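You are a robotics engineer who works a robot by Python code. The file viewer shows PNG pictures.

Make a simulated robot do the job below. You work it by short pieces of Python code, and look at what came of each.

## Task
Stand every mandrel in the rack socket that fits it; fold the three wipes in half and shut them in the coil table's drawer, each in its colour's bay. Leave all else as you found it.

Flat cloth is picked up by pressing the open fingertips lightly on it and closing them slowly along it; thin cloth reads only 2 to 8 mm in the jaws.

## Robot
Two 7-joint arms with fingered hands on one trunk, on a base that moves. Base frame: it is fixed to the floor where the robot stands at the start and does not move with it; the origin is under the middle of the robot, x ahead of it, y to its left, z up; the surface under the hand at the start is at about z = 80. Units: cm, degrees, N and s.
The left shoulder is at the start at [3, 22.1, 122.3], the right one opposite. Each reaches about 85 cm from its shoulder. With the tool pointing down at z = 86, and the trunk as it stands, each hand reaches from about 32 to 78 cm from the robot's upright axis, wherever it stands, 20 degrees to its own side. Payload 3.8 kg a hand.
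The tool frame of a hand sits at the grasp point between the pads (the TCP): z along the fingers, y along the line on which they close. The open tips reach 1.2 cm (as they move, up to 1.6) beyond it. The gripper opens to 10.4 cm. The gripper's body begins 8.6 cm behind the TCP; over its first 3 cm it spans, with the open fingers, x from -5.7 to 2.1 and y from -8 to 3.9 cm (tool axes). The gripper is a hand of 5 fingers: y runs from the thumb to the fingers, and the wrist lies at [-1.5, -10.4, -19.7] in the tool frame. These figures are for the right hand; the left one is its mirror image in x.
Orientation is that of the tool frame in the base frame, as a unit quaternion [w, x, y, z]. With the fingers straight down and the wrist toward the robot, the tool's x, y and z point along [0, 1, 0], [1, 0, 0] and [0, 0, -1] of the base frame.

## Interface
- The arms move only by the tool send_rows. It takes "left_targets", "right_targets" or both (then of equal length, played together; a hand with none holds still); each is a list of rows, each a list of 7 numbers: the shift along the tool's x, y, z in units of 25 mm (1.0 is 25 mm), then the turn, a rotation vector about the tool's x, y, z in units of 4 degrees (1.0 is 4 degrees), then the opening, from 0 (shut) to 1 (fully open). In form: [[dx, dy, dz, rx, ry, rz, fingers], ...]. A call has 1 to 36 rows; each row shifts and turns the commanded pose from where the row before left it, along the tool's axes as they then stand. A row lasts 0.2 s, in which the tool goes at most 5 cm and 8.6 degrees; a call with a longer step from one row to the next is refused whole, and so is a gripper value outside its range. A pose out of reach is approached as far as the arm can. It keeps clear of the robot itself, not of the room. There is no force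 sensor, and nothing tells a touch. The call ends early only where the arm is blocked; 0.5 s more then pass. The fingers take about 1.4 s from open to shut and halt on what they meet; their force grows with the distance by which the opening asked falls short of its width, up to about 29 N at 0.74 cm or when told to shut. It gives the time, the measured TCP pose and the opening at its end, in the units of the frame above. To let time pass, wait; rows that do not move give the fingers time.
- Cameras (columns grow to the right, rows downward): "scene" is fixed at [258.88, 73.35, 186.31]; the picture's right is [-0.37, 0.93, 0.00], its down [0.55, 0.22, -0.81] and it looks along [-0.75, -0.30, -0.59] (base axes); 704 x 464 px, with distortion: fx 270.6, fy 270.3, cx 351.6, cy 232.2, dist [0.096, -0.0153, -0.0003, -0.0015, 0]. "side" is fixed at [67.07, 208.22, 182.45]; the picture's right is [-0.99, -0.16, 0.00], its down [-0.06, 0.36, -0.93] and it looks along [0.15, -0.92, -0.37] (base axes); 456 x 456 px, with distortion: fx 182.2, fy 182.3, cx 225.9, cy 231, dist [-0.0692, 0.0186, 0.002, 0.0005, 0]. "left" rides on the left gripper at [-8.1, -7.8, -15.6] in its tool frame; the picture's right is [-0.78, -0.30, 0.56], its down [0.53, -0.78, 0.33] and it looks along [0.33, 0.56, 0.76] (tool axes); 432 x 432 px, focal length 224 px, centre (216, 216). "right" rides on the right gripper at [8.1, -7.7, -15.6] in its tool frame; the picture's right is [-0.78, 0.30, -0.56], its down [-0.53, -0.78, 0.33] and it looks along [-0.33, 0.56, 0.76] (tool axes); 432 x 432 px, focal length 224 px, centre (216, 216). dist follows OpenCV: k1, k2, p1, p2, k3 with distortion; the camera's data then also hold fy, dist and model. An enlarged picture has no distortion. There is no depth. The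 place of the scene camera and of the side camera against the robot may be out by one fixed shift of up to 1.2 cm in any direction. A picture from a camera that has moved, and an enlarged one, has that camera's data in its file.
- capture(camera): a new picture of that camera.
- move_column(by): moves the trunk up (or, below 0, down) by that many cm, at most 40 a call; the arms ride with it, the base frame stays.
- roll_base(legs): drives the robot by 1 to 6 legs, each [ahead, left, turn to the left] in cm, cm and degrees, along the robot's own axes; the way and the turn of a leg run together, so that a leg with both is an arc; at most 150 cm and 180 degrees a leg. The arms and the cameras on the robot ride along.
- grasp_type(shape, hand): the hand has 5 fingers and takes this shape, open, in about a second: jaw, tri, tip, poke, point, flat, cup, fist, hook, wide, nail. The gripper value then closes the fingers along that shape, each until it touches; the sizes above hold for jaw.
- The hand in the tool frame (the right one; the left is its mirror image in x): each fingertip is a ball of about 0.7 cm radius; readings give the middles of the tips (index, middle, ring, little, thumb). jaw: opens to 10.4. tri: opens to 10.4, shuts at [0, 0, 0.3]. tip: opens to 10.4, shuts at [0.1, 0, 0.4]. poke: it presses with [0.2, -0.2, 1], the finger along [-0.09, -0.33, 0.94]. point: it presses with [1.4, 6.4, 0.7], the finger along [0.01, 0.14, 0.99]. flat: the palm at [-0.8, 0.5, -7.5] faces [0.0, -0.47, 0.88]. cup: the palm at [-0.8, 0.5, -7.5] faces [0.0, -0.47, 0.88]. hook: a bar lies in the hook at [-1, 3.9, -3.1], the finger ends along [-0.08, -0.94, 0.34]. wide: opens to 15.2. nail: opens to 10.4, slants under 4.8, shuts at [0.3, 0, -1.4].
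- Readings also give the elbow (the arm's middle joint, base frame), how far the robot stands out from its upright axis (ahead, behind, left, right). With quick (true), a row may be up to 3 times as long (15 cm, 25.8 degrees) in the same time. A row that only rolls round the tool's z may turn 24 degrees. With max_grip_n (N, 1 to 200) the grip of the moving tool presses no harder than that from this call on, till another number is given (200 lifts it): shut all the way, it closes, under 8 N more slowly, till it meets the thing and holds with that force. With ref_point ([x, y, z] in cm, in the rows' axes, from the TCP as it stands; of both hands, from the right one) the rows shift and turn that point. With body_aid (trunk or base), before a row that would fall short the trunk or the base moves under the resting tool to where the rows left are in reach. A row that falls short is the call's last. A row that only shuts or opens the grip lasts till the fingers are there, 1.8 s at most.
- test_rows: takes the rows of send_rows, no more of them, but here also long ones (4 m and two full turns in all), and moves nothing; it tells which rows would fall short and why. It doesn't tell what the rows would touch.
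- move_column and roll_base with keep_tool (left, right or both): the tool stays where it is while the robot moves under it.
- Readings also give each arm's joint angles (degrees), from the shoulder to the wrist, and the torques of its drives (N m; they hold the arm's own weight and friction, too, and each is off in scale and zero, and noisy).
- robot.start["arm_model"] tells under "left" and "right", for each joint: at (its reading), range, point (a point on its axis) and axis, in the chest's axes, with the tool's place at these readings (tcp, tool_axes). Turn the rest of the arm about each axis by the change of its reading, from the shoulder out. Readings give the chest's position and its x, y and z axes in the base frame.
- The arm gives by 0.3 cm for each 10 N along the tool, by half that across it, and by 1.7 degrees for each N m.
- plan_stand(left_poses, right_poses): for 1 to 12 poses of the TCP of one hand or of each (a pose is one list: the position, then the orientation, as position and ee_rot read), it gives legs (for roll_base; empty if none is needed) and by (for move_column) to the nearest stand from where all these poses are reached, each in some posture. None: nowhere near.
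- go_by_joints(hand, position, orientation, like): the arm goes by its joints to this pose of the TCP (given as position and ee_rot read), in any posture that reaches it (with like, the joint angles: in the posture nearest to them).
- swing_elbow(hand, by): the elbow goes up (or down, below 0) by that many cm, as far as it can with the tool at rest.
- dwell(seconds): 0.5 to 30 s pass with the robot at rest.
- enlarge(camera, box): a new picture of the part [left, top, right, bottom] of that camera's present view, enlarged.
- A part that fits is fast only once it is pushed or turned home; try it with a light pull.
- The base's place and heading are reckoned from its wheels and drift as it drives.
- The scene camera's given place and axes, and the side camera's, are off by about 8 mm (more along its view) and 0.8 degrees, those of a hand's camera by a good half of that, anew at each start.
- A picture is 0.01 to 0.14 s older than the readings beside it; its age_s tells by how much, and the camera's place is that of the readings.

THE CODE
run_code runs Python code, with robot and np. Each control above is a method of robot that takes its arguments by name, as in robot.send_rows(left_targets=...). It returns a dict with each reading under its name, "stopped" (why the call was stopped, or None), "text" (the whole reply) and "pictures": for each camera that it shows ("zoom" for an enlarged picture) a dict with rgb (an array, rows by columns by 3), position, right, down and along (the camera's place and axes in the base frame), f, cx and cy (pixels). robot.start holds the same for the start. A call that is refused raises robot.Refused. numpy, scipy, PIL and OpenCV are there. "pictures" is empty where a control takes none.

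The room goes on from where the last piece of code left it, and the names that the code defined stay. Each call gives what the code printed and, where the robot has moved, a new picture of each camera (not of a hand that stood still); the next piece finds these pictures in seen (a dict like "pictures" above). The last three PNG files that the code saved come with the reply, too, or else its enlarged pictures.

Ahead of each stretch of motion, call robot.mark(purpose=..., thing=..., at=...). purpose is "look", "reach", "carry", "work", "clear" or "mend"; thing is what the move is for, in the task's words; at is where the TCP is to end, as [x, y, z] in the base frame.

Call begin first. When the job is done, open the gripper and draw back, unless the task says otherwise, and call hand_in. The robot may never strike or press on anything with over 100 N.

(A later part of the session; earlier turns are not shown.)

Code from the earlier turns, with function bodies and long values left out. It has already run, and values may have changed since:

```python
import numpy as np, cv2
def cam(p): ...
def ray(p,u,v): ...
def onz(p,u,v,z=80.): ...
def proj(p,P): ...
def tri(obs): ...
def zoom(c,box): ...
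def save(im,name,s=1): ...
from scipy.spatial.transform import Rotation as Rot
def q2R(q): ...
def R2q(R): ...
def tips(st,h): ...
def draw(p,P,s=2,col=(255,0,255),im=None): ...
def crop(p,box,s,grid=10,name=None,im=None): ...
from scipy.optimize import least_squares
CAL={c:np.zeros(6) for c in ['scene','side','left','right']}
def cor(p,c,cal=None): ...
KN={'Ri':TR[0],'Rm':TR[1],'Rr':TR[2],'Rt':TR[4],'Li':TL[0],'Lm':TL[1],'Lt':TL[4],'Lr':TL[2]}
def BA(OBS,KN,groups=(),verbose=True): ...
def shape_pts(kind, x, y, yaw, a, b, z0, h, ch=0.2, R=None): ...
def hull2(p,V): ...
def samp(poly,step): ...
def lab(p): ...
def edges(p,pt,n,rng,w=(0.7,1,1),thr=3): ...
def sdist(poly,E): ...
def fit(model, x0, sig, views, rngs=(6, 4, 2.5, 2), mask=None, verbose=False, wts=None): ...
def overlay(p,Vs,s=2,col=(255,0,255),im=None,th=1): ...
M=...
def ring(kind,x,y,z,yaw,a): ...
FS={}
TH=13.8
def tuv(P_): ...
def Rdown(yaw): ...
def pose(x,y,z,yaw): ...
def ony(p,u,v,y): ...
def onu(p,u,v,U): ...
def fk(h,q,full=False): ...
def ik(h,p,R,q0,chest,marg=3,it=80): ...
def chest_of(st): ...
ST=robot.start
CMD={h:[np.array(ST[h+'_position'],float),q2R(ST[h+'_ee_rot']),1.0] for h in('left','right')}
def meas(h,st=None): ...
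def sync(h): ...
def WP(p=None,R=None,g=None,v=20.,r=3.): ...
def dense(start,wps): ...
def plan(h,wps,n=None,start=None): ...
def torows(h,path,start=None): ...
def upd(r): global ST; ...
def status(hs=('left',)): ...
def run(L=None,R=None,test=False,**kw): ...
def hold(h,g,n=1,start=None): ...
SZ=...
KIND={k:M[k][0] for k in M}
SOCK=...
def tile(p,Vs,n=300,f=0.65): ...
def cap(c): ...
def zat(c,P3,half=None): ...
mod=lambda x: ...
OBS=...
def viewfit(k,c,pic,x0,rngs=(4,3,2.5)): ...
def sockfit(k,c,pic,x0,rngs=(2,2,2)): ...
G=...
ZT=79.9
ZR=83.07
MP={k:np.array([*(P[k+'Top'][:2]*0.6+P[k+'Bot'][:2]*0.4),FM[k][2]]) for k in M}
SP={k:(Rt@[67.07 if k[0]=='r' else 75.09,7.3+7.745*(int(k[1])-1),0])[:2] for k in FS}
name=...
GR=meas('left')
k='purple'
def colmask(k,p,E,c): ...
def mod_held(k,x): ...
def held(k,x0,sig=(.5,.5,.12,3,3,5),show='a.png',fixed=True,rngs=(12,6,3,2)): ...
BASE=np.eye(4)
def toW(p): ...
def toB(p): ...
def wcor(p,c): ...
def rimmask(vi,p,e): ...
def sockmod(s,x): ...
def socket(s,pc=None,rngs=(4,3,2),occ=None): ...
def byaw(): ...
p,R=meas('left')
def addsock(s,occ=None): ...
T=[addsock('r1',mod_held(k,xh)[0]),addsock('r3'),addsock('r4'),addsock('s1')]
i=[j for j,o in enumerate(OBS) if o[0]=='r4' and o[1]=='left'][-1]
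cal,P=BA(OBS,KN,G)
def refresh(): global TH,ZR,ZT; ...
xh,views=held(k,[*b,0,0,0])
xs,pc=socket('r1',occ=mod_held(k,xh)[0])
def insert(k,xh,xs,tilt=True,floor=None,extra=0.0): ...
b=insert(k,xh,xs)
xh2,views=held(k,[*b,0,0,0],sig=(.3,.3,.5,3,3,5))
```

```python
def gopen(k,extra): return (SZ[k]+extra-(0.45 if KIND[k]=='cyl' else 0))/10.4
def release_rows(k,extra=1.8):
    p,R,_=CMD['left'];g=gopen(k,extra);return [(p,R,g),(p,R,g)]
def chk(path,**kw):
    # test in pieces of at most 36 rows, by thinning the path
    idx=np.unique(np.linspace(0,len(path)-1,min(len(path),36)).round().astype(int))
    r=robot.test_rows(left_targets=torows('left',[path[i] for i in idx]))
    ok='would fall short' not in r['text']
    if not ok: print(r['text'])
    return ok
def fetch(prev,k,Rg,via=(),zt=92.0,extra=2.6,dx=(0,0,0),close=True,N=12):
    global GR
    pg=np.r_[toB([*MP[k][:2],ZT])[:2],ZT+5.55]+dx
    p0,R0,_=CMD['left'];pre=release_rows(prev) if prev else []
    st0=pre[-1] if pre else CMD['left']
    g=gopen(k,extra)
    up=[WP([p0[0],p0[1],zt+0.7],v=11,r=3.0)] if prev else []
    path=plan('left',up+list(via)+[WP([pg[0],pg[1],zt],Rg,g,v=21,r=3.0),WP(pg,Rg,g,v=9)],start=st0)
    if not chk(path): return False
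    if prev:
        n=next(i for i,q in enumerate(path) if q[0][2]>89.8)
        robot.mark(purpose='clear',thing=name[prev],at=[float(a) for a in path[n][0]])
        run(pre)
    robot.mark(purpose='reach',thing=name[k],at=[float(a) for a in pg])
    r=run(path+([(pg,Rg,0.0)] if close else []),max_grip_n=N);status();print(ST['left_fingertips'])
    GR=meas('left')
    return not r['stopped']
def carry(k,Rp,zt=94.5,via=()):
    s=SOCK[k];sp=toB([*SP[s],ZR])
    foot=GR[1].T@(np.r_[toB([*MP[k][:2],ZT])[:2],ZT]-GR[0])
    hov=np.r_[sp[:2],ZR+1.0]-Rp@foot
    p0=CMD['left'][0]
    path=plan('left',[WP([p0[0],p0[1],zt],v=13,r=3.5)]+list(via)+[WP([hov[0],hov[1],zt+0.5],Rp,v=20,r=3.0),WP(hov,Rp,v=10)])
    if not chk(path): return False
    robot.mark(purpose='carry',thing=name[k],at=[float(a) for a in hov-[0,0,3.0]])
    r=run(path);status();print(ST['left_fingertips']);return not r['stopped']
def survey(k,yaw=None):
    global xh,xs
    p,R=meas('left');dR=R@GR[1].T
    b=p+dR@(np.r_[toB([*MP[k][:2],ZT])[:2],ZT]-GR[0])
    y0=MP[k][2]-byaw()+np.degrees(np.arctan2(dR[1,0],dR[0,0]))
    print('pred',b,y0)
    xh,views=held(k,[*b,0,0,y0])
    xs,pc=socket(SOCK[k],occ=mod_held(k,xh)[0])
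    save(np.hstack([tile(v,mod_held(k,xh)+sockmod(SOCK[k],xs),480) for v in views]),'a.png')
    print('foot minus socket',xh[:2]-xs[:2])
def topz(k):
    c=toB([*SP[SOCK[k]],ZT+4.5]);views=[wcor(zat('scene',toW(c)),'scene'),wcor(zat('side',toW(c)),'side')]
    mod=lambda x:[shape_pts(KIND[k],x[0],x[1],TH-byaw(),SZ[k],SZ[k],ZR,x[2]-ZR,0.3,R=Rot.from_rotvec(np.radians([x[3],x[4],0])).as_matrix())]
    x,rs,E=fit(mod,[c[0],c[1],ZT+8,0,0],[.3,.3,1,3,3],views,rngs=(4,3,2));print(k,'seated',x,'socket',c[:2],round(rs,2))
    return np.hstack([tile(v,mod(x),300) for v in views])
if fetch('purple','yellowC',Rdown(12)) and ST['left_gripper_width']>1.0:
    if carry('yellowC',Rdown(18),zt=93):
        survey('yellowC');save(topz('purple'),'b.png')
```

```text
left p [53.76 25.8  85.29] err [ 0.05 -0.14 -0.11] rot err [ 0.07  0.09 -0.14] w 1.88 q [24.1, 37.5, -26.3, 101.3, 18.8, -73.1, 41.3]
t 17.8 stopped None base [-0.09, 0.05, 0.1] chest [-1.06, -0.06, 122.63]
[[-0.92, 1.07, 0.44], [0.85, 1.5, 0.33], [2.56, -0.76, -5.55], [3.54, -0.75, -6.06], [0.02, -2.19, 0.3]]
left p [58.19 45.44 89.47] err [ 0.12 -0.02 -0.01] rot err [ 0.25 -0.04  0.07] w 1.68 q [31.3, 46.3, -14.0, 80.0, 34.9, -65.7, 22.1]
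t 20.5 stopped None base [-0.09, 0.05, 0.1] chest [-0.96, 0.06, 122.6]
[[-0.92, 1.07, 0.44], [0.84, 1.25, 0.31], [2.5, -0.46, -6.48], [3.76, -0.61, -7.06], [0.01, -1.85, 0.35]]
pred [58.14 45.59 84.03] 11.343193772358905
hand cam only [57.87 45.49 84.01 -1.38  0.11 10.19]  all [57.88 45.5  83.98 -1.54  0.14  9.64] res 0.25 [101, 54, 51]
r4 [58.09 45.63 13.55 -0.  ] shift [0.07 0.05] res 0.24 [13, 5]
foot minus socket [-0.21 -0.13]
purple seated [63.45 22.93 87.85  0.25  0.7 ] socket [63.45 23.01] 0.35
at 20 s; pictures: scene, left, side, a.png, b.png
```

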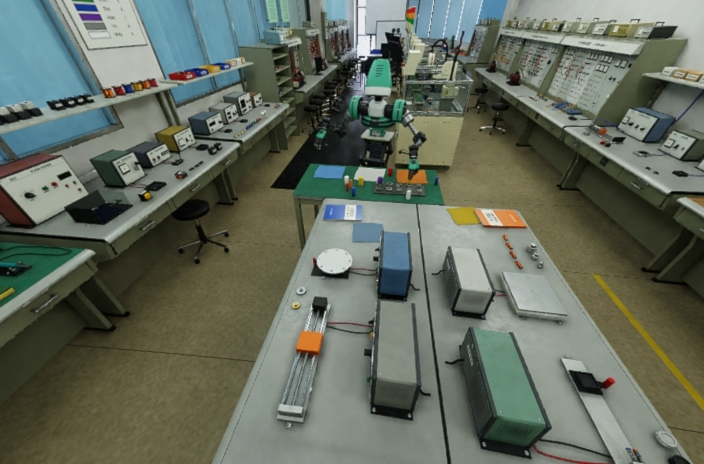

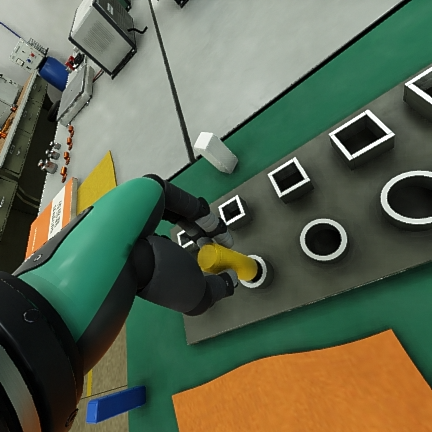

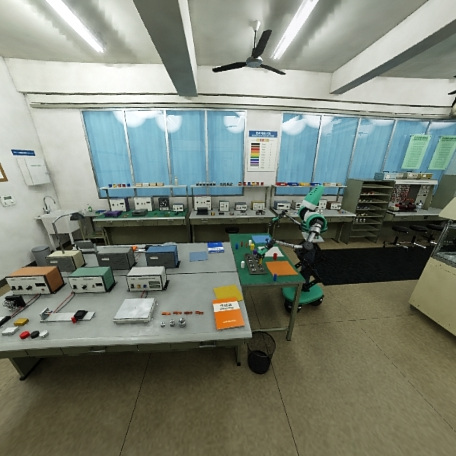

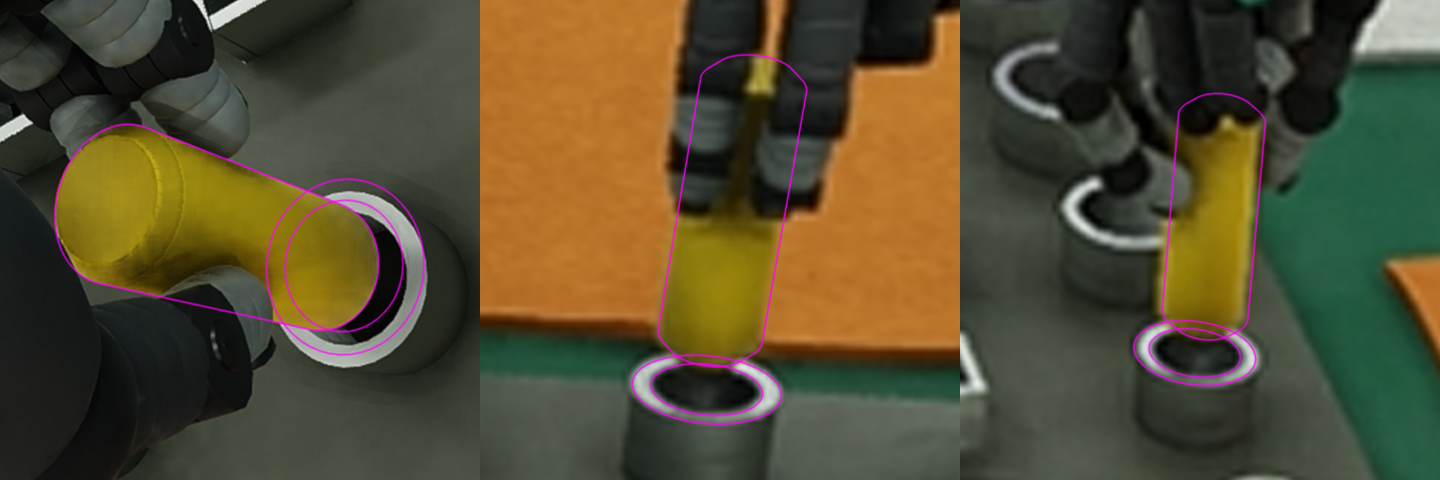

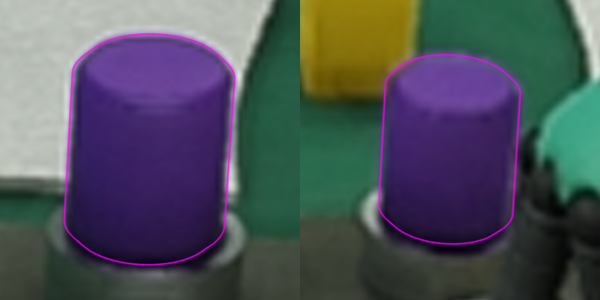

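```python
FILLED={'r1'}
def sockW(s): return sockmod(s,[*SP[s],TH,0])
def rimshift(pc,s,rng=70,occ=None):
    # 2-D shift (px) that lays the modelled rim on the bright rim in the picture
    L=lab(pc);br=((L[...,0]>150)&(np.hypot(L[...,1]-128,L[...,2]-128)<14)).astype(np.float32)
    H,W=br.shape;a,b=[hull2(pc,V) for V in sockW(s)]
    c=b.mean(0);t=np.zeros((H,W),np.float32)
    big=c+(b-c)*1.2;small=c+(a-c)*0.78
    for poly,val in((big,-.7),(b,1),(a,-.7),(small,0)): cv2.fillPoly(t,[np.round((poly-.5)*16).astype(np.int32)],val,8,4)
    sc=cv2.matchTemplate(np.pad(br,rng),t,cv2.TM_CCORR)
    j,i=np.unravel_index(sc.argmax(),sc.shape)
    return np.array([i-rng,j-rng],float),sc.max()/max((t>0).sum(),1)
def movecam(p,d,pivot):
    R=Rot.from_rotvec(np.radians(d[3:])).as_matrix();q=dict(p)
    q['position']=R@(p['position']-pivot)+pivot+d[:3]
    for a in('right','down','along'): q[a]=R@p[a]
    return q
def hcam(p,c='left'):
    q=cor(p,c);q['position']=toW(q['position'])
    for a in('right','down','along'): q[a]=BASE[:3,:3]@q[a]
    return q
def locate(target=None,c='left',sig=(.5,.5,.3,.3,.3,.4),rng=60,minsc=0.55):
    full=hcam(cap(c),c);pivot=toW(meas(c)[0])+[0,0,-5];Es=[]
    for s in FS:
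        if s in FILLED: continue
        ctr=np.r_[SP[s],ZR];u,v=proj(full,ctr)[0]
        if not(15<u<417 and 15<v<417) or np.dot(ctr-full['position'],full['along'])<5: continue
        hw=max(36,np.ptp(hull2(full,sockW(s)[1]),axis=0).max()*0.5+14)
        z=zat(c,toB(ctr),hw);pc=hcam(z,c)
        sh,sc=rimshift(pc,s,rng)
        if sc<(0.2 if s==target else minsc): continue
        q=dict(pc);q['cx']=pc['cx']+sh[0];q['cy']=pc['cy']+sh[1]
        for V in sockW(s):
            h=hull2(q,V);pt,n=samp(h,max(2,np.ptp(h,axis=0).max()/25));e=edges(q,pt,n,5,w=(1,0,0),thr=12)
            if len(e): Es.append((s,pc,V,e))
    def f(d):
        return np.concatenate([sdist(hull2(movecam(pc,d,pivot),V),e)*(0.6 if s==target else 0.35) for s,pc,V,e in Es]+[d/np.array(sig)])
    d=least_squares(f,np.zeros(6),loss='soft_l1',f_scale=1).x
    d=least_squares(f,d,loss='cauchy',f_scale=0.5).x
    print('cam shift',d,{s:round(float(np.median(np.abs(sdist(hull2(movecam(pc,d,pivot),V),e)))),1) for s,pc,V,e in Es})
    return d,pivot
def survey(k,**kw):
    global xh,xs,DC
    s=SOCK[k];d,pv=locate(s,**kw);DC=d
    p,R=meas('left');dR=R@GR[1].T
    b=toW(p+dR@(np.r_[toB([*MP[k][:2],ZT])[:2],ZT]-GR[0]))+d[:3]*[1,1,0]
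    y0=MP[k][2]+np.degrees(np.arctan2(dR[1,0],dR[0,0]))
    c=b+[0,0,2.8]
    views=[movecam(hcam(zat('left',toB(c-d[:3]),54)),d,pv),cor(zat('scene',c),'scene'),cor(zat('side',c),'side')]
    mod=lambda x:mod_held(k,x);cen=[proj(v,c)[0] for v in views];mk=lambda vi,p,e:colmask(k,p,e,cen[vi])
    x0=[*b,0,0,y0];sig=(.5,.5,.15,3,3,5)
    x1,rs,E=fit(mod,x0,sig,views[:1],rngs=(18,10,5,2.5),mask=mk)
    x,rs,E=fit(mod,x1,sig,views,rngs=(3,2.5,2),mask=mk,wts=[.7,1,1])
    print('pred',np.array(x0),'\nhand',x1,'\nall ',x,'res',round(rs,2),[len(e) for _,_,e in E])
    save(np.hstack([tile(v,mod(x)+sockW(s),480) for v in views]),'a.png')
    print('foot minus socket',x[:2]-SP[s],'height over rim',x[2]-ZR)
    # into the frame of the readings
    T=lambda P_:toB(np.array(P_)-d[:3])
    tl=BASE[:3,:3].T@[x[3],x[4],0]
    xh=np.r_[T(x[:3]),tl[0],tl[1],x[5]-byaw()];xs=np.r_[T([*SP[s],ZR])[:2],TH-byaw(),0]
survey('yellowC')
```

```text
cam shift [ 0.18 -0.   -0.02  0.23 -0.3   0.06] {'r2': 0.8, 'r3': 1.0, 'r4': 0.8, 's2': 0.6, 's3': 0.4, 's4': 0.4}
pred [58.31 45.59 84.03  0.    0.   11.34] 
hand [58.05 45.49 83.99 -1.15 -0.18 10.52] 
all  [58.05 45.48 84.   -1.09 -0.22 10.43] res 0.16 [101, 51, 52]
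foot minus socket [ 0.03 -0.1 ] height over rim 0.9659350971365797
at 20 s; pictures: a.png
```

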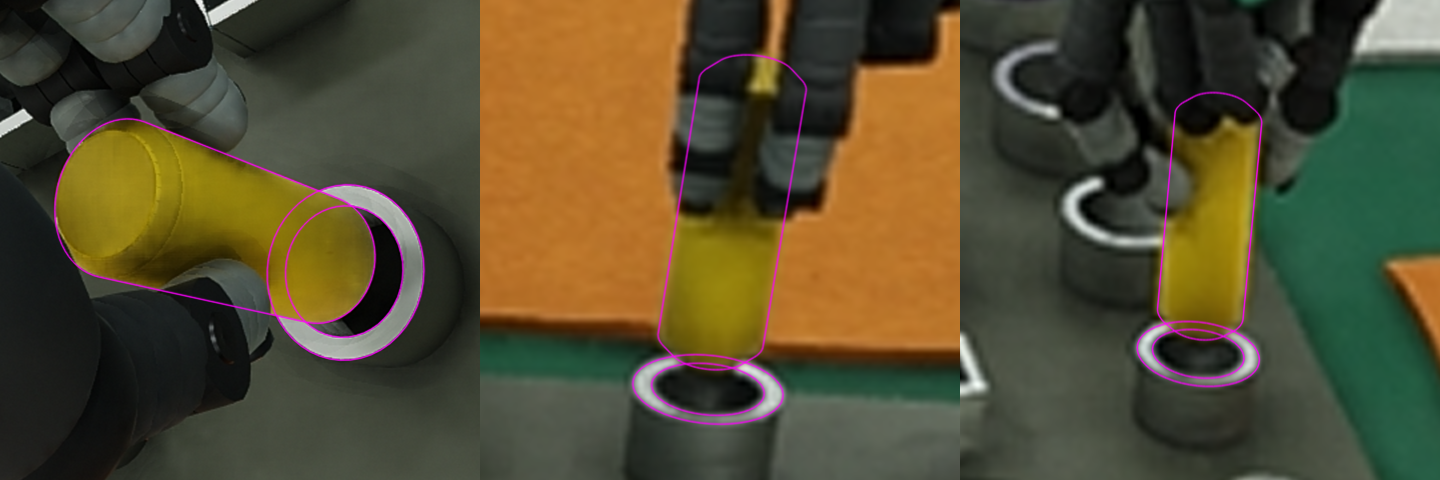

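```python
def seat(k):
    b=insert(k,xh,xs,floor=ZT+1.05-DC[2])
    ok=abs(b[2]-(ZT+1.05-DC[2]))<0.35 and not ST['stopped']
    c=np.r_[SP[SOCK[k]],ZT+5.5]
    save(np.hstack([zat('left',toB(c),52)['rgb'],cv2.resize(cv2.getRectSubPix((z:=cor(zat('side',c),'side'))['rgb'],(100,100),tuple(float(a) for a in proj(z,c)[0])),(432,432),interpolation=cv2.INTER_CUBIC)]),'c.png')
    if ok: FILLED.add(SOCK[k])
    return ok
def fetch(prev,k,Rg,via=(),zt=92.0,extra=2.6,dx=(0,0,0),close=True,N=12):
    global GR
    pg=np.r_[toB([*MP[k][:2],ZT])[:2],ZT+5.55]+dx
    p0,R0,_=CMD['left'];pre=release_rows(prev) if prev else []
    st0=pre[-1] if pre else CMD['left']
    g=gopen(k,extra)
    up=[WP([p0[0],p0[1],zt+0.7],v=11,r=3.0)] if prev else []
    path=plan('left',up+list(via)+[WP([pg[0],pg[1],zt],Rg,g,v=21,r=3.0),WP(pg,Rg,g,v=9)],start=st0)
    if not chk(path): return False
    if prev:
        n=next(i for i,q in enumerate(path) if q[0][2]>89.8)
        robot.mark(purpose='clear',thing=name[prev],at=[float(a) for a in path[n][0]])
        run(pre)
    robot.mark(purpose='reach',thing=name[k],at=[float(a) for a in pg])
    r=run(path+([(pg,Rg,0.0)]*2 if close else []),max_grip_n=N);status();print(ST['left_fingertips'])
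    GR=meas('left')
    return not r['stopped']
if seat('yellowC'):
    if fetch('yellowC','blueS',Rdown(5.8),dx=(-0.1,0.05,0)) and ST['left_gripper_width']>1.0:
        if carry('blueS',Rdown(13.5),zt=94.5):
            survey('blueS');save(topz('yellowC'),'b.png')
```

```text
left p [58.11 45.47 86.42] err [-0.01  0.03  0.06] rot err [-0.09  0.18 -0.02] w 1.65 q [30.2, 44.6, -15.4, 77.2, 32.6, -62.0, 22.1]
t 21.9 stopped None base [-0.09, 0.05, 0.1] chest [-0.96, 0.05, 122.6]
foot if rigid [57.75 45.59 80.98] target [57.84 45.59] 80.9199350918584
left p [44.86 65.36 85.39] err [ 0.16  0.02 -0.01] rot err [ 0.01 -0.16  0.11] w 1.52 q [8.8, 58.2, 11.7, 61.2, 72.0, -55.1, -30.1]
t 28.5 stopped None base [-0.09, 0.05, 0.1] chest [-0.97, 0.06, 122.6]
[[-0.94, 1.4, 0.43], [0.8, 1.33, 0.37], [2.5, -0.73, -6.21], [3.61, -0.7, -6.71], [0.01, -1.66, 0.32]]
left p [65.99 47.46 89.51] err [ 0.14 -0.07 -0.07] rot err [0.   0.   0.15] w 1.52 q [55.1, 36.6, -22.8, 46.9, 38.1, -57.3, 3.9]
t 31.9 stopped None base [-0.09, 0.05, 0.1] chest [-1.05, 0.12, 122.58]
[[-0.83, 1.38, 0.5], [0.9, 1.26, 0.46], [2.47, -0.51, -6.49], [3.71, -0.52, -7.11], [0.01, -1.66, 0.32]]
cam shift [ 0.01 -0.1  -0.08 -0.   -0.02 -0.05] {'r3': 0.8, 'r5': 0.9, 's2': 0.5, 's3': 0.6, 's4': 0.6}
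pred [65.93 47.28 83.97  0.    0.   13.53] 
hand [65.78 46.98 84.33 -2.67  1.83 16.74] 
all  [65.82 47.05 84.12 -3.45  2.4  16.82] res 0.29 [98, 51, 48]
foot minus socket [ 0.03 -0.4 ] height over rim 1.0864338523659995
yellowC seated [57.98 45.47 87.89 -0.62  0.39] socket [58.02 45.58] 0.21
at 32 s; pictures: scene, left, side, c.png, a.png, b.png
```

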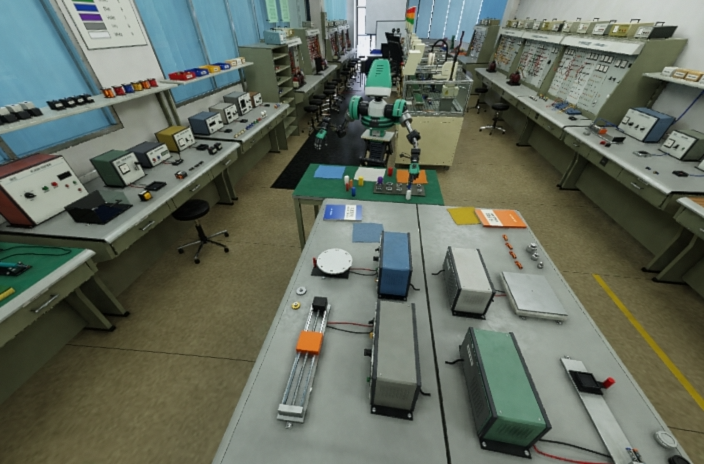

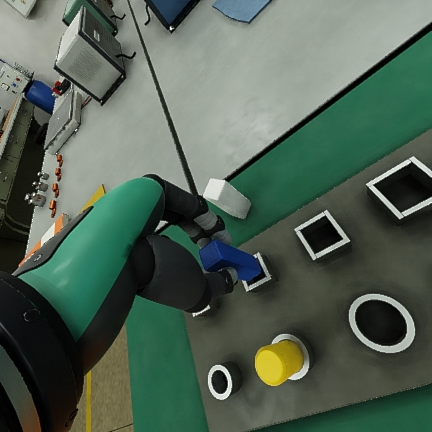

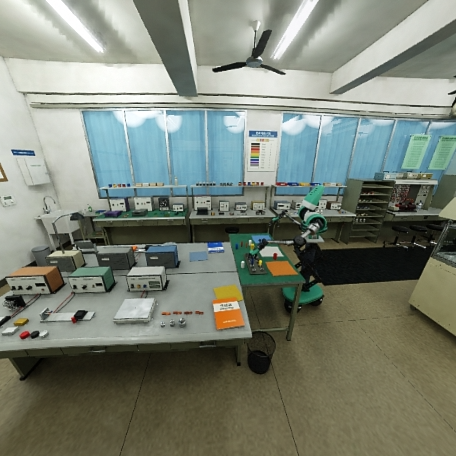

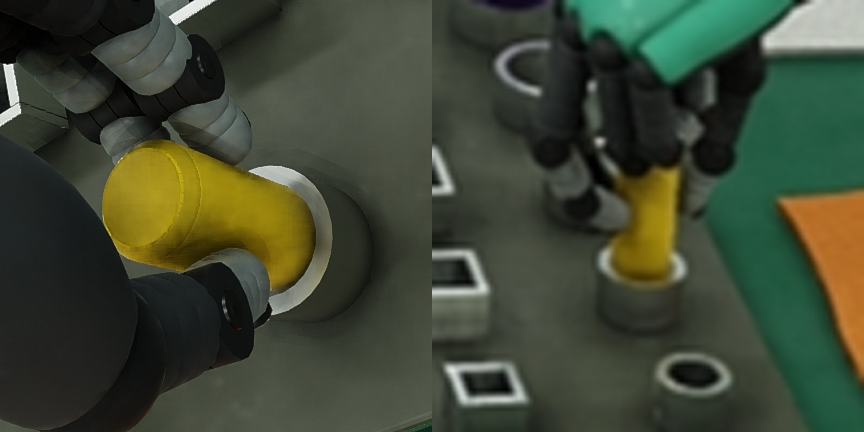

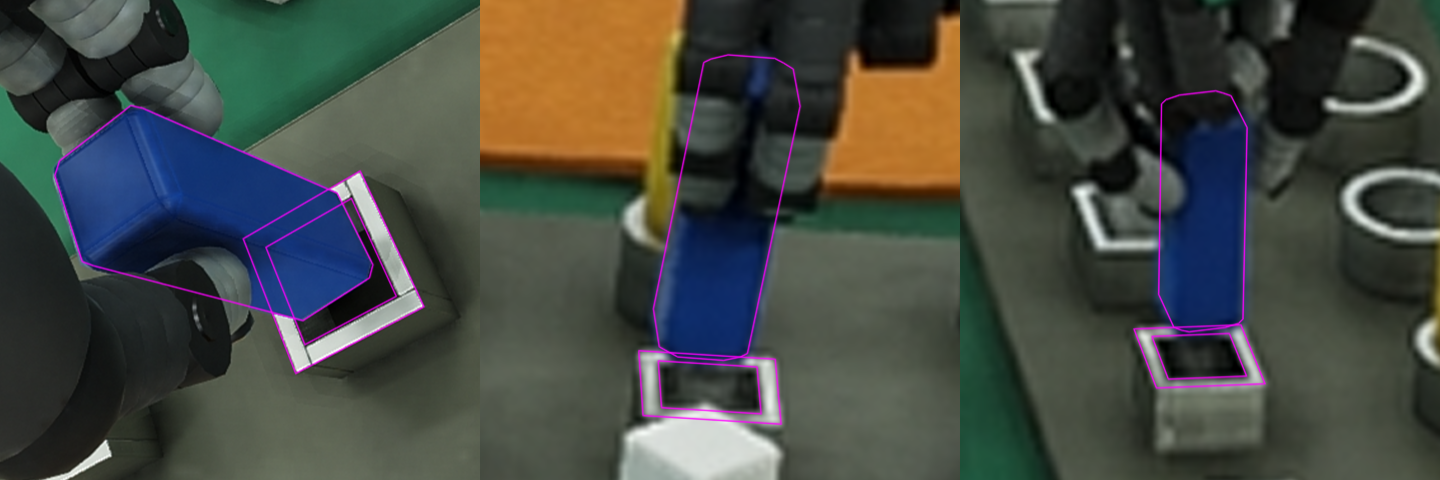

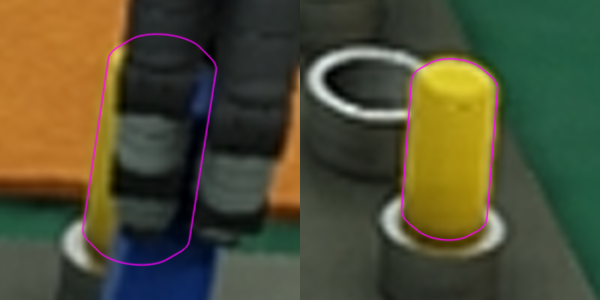

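```python
if seat('blueS'):
    if fetch('blueS','redS',Rdown(-35.2)) and ST['left_gripper_width']>2.0:
        if carry('redS',Rdown(13.5),zt=95.3):
            survey('redS');save(topz('blueS'),'b.png')
```

```text
left p [65.71 47.52 86.25] err [ 0.04 -0.06 -0.05] rot err [ 0.27 -0.1   0.01] w 1.32 q [50.0, 36.8, -22.9, 48.4, 37.8, -50.1, 1.1]
t 33.7 stopped None base [-0.09, 0.05, 0.1] chest [-1.06, 0.09, 122.58]
foot if rigid [65.77 47.56 80.94] target [65.78 47.56] 80.98243239883053
left p [41.19 25.71 85.31] err [-0.02 -0.03 -0.09] rot err [-0.05  0.1   0.12] w 2.66 q [-2.8, 61.6, -11.6, 118.9, 59.9, -51.8, -5.8]
t 40.9 stopped None base [-0.09, 0.05, 0.1] chest [-1.05, 0.12, 122.58]
[[-0.92, 1.9, 0.33], [0.78, 1.85, 0.38], [2.53, -0.63, -6.29], [3.6, -0.86, -6.79], [0.06, -2.19, 0.26]]
left p [69.33 32.33 89.46] err [-0.1  -0.03 -0.04] rot err [-0.27  0.21 -0.1 ] w 2.66 q [57.1, 25.7, -32.0, 52.7, 27.0, -61.4, 22.9]
t 44.3 stopped None base [-0.09, 0.05, 0.1] chest [-1.02, 0.11, 122.58]
[[-0.92, 1.9, 0.33], [0.78, 1.85, 0.38], [2.55, -0.43, -6.63], [3.76, -0.56, -7.09], [0.06, -2.19, 0.26]]
cam shift [ 0.04 -0.14  0.01  0.07 -0.06  0.06] {'r2': 0.8, 'r3': 0.7, 's1': 0.5, 's2': 0.4}
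pred [ 69.34  32.21  84.     0.     0.   103.28] 
hand [ 69.34  31.99  84.02  -0.88   1.44 104.04] 
all  [ 69.36  32.03  83.91  -1.22   1.74 104.29] res 0.27 [91, 54, 57]
foot minus socket [-0.05 -0.37] height over rim 0.8729825239246622
blueS seated [65.86 47.51 87.94 -0.18 -0.79] socket [65.79 47.45] 0.29
at 44 s; pictures: scene, left, side, c.png, a.png, b.png
```

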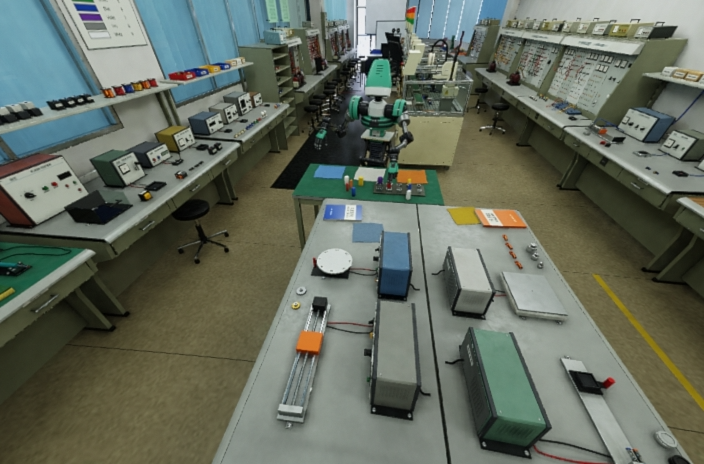

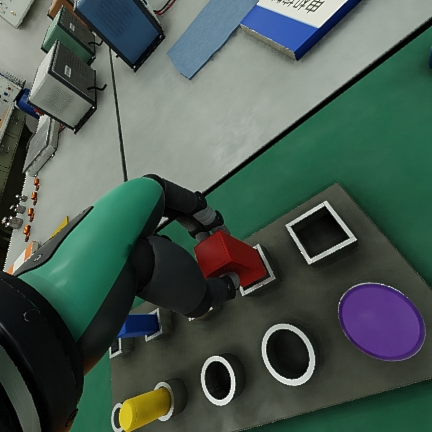

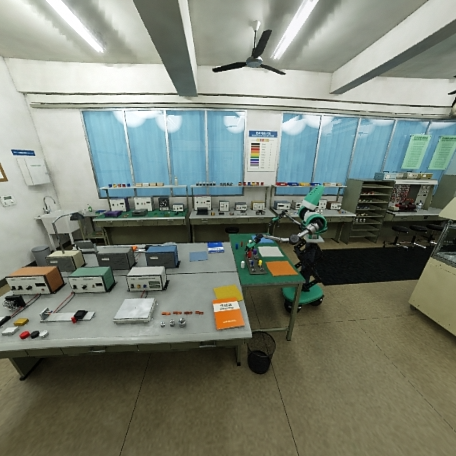

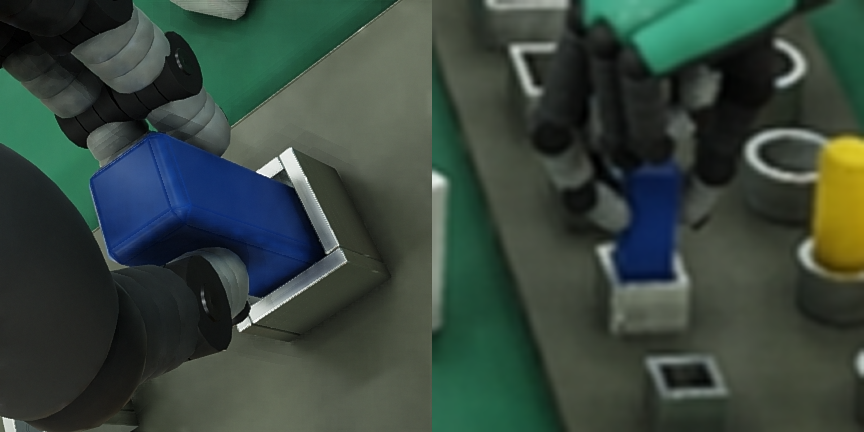

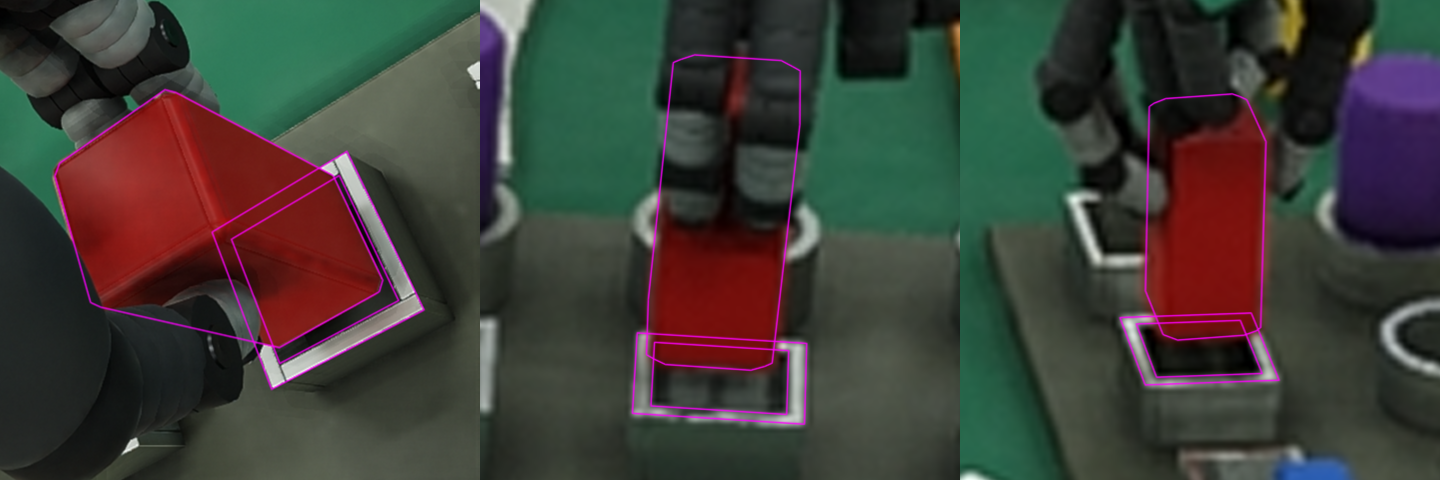

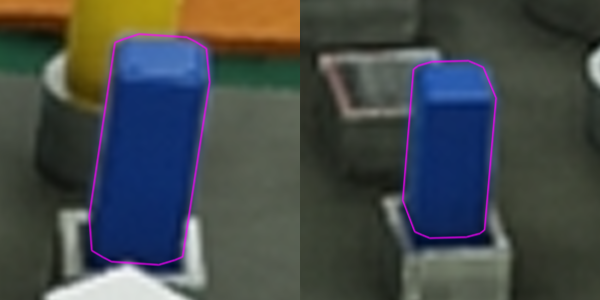

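```python
if seat('redS'):
    if fetch('redS','yellowS',Rdown(9.1),dx=(0,0.05,0)) and ST['left_gripper_width']>2.5:
        if carry('yellowS',Rdown(13.5),zt=94.5):
            survey('yellowS');save(topz('redS'),'b.png')
```

```text
left p [69.31 32.55 86.45] err [ 0.05 -0.05  0.  ] rot err [0.22 0.04 0.17] w 2.66 q [54.0, 25.6, -32.6, 52.2, 24.7, -56.0, 24.0]
t 46.0 stopped None base [-0.09, 0.05, 0.1] chest [-1.03, 0.11, 122.58]
foot if rigid [69.48 32.55 80.89] target [69.37 32.54] 80.89095129332622
left p [66.75  7.59 85.49] err [ 0.2  -0.08  0.09] rot err [0.07 0.09 0.14] w 2.97 q [54.7, 5.0, -43.3, 54.7, 9.8, -65.8, 44.5]
t 52.9 stopped None base [-0.09, 0.05, 0.1] chest [-1.06, 0.09, 122.63]
[[-0.84, 2.08, 0.44], [0.88, 2.07, 0.43], [2.52, -0.69, -6.27], [3.57, -0.82, -6.8], [0.03, -2.49, 0.31]]
left p [71.51 24.81 89.56] err [ 0.09 -0.06 -0.12] rot err [ 0.07  0.09 -0.1 ] w 2.95 q [61.5, 15.7, -33.6, 45.4, 19.8, -61.3, 27.9]
t 55.6 stopped None base [-0.09, 0.05, 0.1] chest [-1.03, 0.11, 122.63]
[[-0.84, 2.08, 0.44], [0.88, 2.07, 0.43], [2.42, -0.47, -6.49], [3.74, -0.58, -7.08], [0.08, -2.44, 0.29]]
cam shift [-0.07 -0.1   0.1   0.15 -0.19  0.04] {'r2': 0.7, 'r3': 0.7, 's1': 0.6, 's3': 0.4}
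pred [71.24 24.72 83.92  0.    0.   13.28] 
hand [71.31 24.68 84.44 -0.71  0.22 12.41] 
all  [71.36 24.79 84.1  -1.62  1.48 11.98] res 0.38 [74, 75, 60]
foot minus socket [ 0.14 -0.09] height over rim 1.064884094203805
redS seated [69.52 32.52 87.92  0.46 -0.58] socket [69.41 32.4 ] 0.12
at 56 s; pictures: scene, left, side, c.png, a.png, b.png
```

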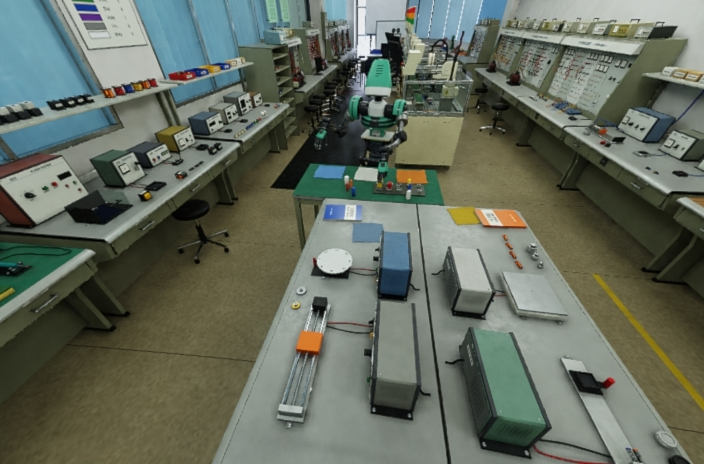

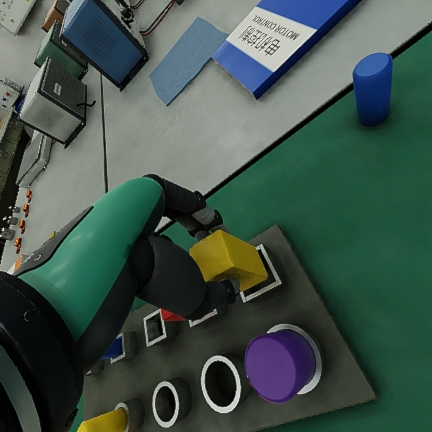

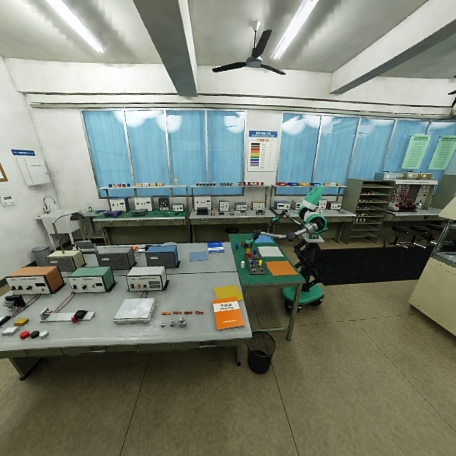

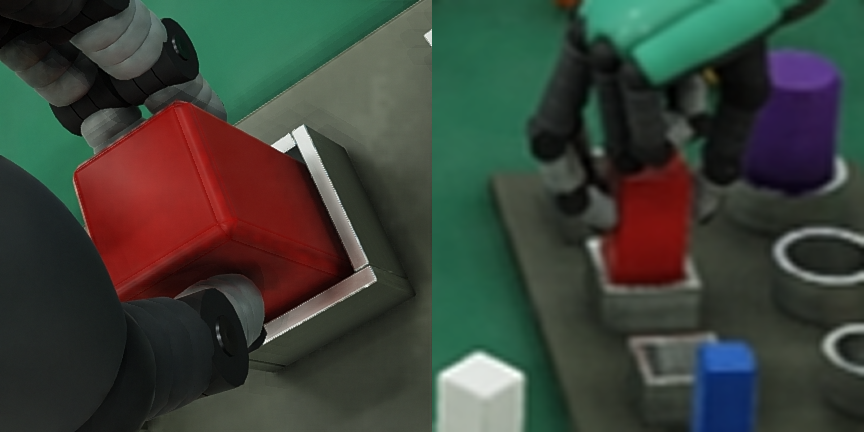

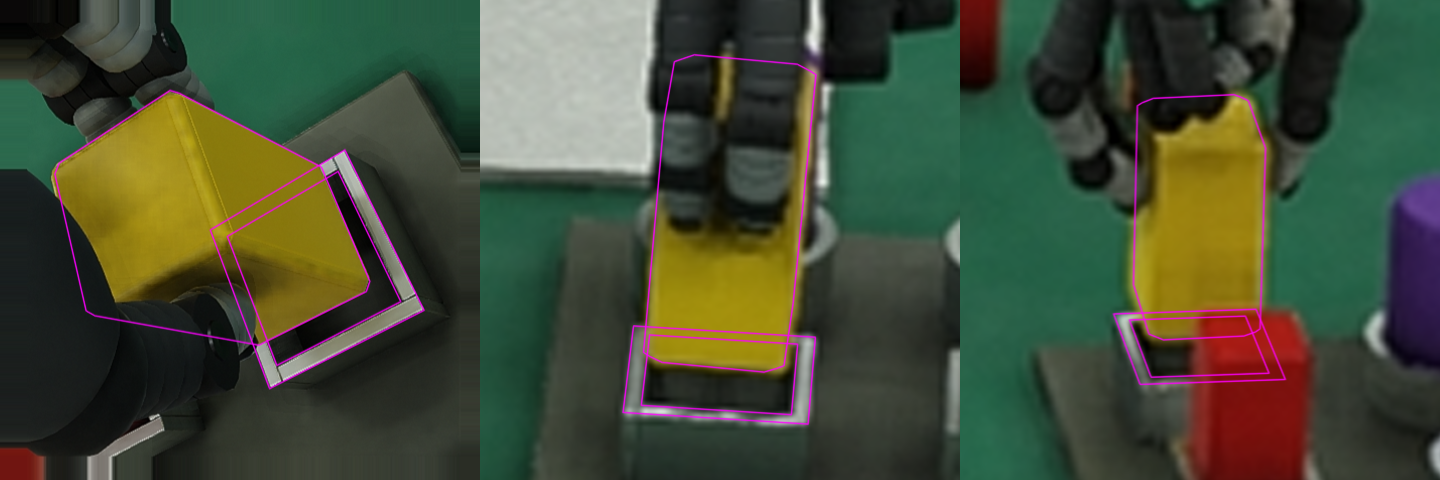

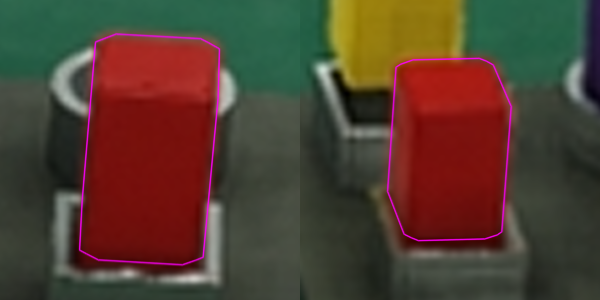

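```python
ok=seat('yellowS');print(ok)
cp,cR=chest_of(ST)
def chest_at(bx,by,hd,dz=0):
    Rz=Rot.from_euler('z',hd,degrees=True).as_matrix()
    return Rz@np.array([-1,0,122.5+dz])+[bx,by,0],Rz@np.array(robot.start['chest axes']).T
def wristdist(h,p,R,chs):
    sgn=1 if h=='left' else -1
    sh=chs[0]+chs[1]@[3.98,22.11*sgn,0];w=np.array(p)+R@[1.5*sgn,-10.4,-19.7];return np.linalg.norm(w-sh)
print('at yellowS',wristdist('left',*meas('left'),(cp,cR)),ST['left_joint angles'][3])
res=[]
for hd in(0,-5,-10,-15,-20):
  for v in np.arange(-22,-2,2.):
    th=np.radians(TH-hd);u=27-(14*np.cos(th)+13.3*np.sin(th))
    b=Rot.from_euler('z',TH,degrees=True).as_matrix()@[u,v,0];chs=chest_at(b[0],b[1],hd)
    d=[wristdist('left',[85.4,8.25,85.4],Rdown(-8),chs),wristdist('left',[75.15,48.8,85.4],Rdown(52.5),chs),wristdist('left',[*SP['s5'],86.3],Rdown(13.5),chs),wristdist('left',[73.9,2,85.4],Rdown(3),chs)]
    res.append((max(d),hd,v,b[:2],np.round(d,1)))
for hd in(0,-5,-10,-15,-20): print(min([r_ for r_ in res if r_[1]==hd],key=lambda a:a[0]))
```

```text
left p [71.28 24.7  86.47] err [ 0.09 -0.07  0.12] rot err [-0.02  0.18  0.06] w 2.92 q [59.7, 15.6, -37.4, 44.2, 17.3, -57.2, 33.4]
t 57.0 stopped None base [-0.09, 0.05, 0.1] chest [-1.02, 0.11, 122.56]
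foot if rigid [71.33 24.93 80.91] target [71.29 24.98] 80.79687108542285
True
at yellowS 59.76773673248287 44.2
(np.float64(61.97711651016179), 0, np.float64(-12.0), array([12.8 , -9.26]), array([62. , 61.7, 58.2, 51.6]))
(np.float64(60.93305677760826), -5, np.float64(-12.0), array([12.04, -9.44]), array([60.9, 60.9, 57.8, 50.4]))
(np.float64(60.13841292190753), -10, np.float64(-10.0), array([10.95, -7.65]), array([60.1, 59.7, 56.4, 50. ]))
(np.float64(58.939468314039104), -15, np.float64(-10.0), array([10.46, -7.77]), array([58.8, 58.9, 56.1, 48.6]))
(np.float64(57.974972567196275), -20, np.float64(-8.0), array([ 9.63, -5.91]), array([58. , 57.7, 54.8, 48. ]))
at 57 s; pictures: scene, left, side, c.png
```

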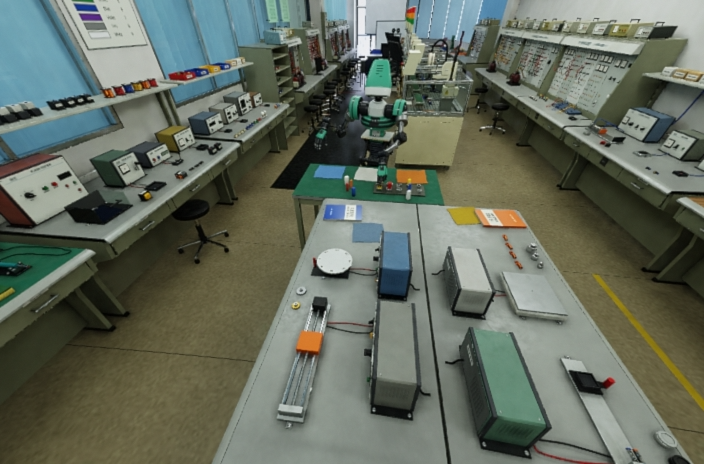

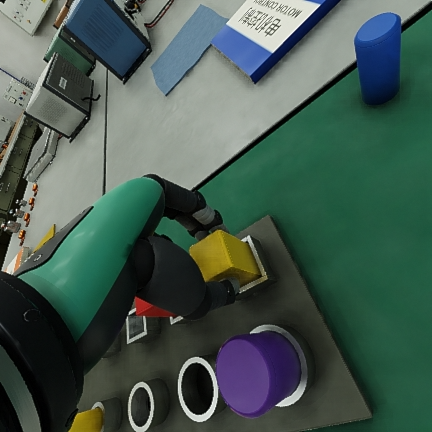

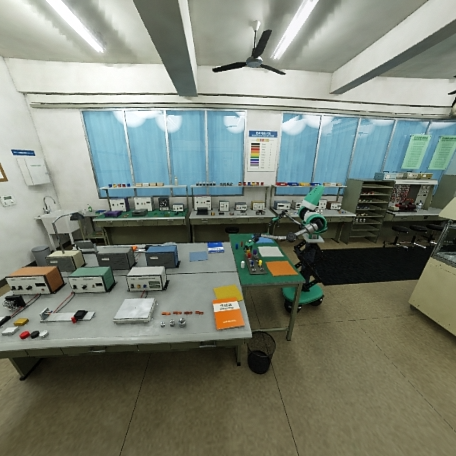

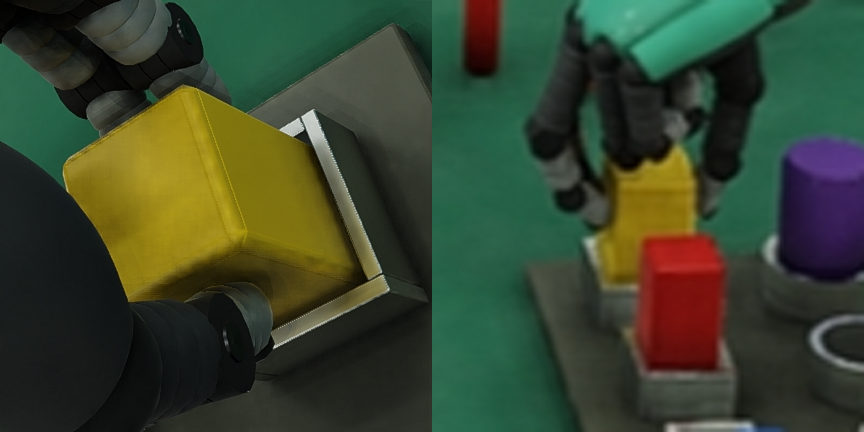

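```python
p0,R0,_=CMD['left']
robot.mark(purpose='clear',thing=name['yellowS'],at=[float(p0[0]),float(p0[1]),92.0])
pre=release_rows('yellowS')
run(pre+plan('left',[WP([p0[0],p0[1],92.0],None,gopen('blueC',2.6),v=11)],start=pre[-1]))
robot.mark(purpose='reach',thing=name['blueC'],at=[85.4,8.25,85.4])
before={h:(CMD[h][0]-meas(h)[0],CMD[h][1]@meas(h)[1].T) for h in('left','right')}
r=upd(robot.roll_base(legs=[[11.4,-6.4,-9]]));print(r['text'])
for h in('left','right'):
    p,R=meas(h);CMD[h][0]=p;CMD[h][1]=R
save(topz('yellowS'),'b.png')
save(zoom('side',[255,215,345,305]),'a.png',2)
```

```text
time: 66.1
left_position: [79.99, 13.92, 91.84]
left_ee_rot: [0.0, 0.643, 0.766, 0.018]
left_gripper_width: 5.18
left_shape: tri
left_fingertips: [[-0.95, 3.26, 0.34], [0.97, 3.31, 0.41], [2.51, -0.74, -5.53], [3.59, -0.84, -6.18], [0.0, -3.31, 0.38]]
left_joint angles: [61.1, 18.0, -35.8, 52.1, 18.4, -65.4, 32.4]
left_joint torques: [18.8, 1.94, 3.67, 4.16, -0.29, 0.81, -0.02]
left_elbow: [37.31, 22.57, 109.13]
right_position: [41.13, -47.62, 95.77]
right_ee_rot: [0.002, 0.794, 0.608, 0.001]
right_gripper_width: 10.35
right_shape: jaw
right_fingertips: [[0.55, 5.73, 0.34], [-1.13, 5.92, 0.39], [-2.77, 5.85, -0.06], [-4.24, 5.68, -1.94], [-0.03, -5.94, 0.17]]
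right_joint angles: [-10.2, 31.0, 30.4, 132.1, 36.2, -89.3, 9.3]
right_joint torques: [6.58, 7.17, 6.15, 5.8, -0.05, 0.7, -0.16]
right_elbow: [2.76, -42.63, 98.29]
trunk travel left (down, up): [-29.6, 16.0]
robot x, y, heading: [6.73, -4.29, -4.9]
stands out: [77.6, 36.1, 36.8, 46.6]
chest position: [5.89, -4.19, 122.57]
chest axes: [[0.9934, -0.0905, -0.0699], [0.0908, 0.9959, 0.0004], [0.0696, -0.0068, 0.9976]]
stopped in leg 1: the robot was blocked; the commanded pose is now the measured one
yellowS seated [71.29 24.99 87.96  0.89 -0.19] socket [71.23 24.88] 0.25
at 66 s; pictures: scene, right, left, side, b.png, a.png
```

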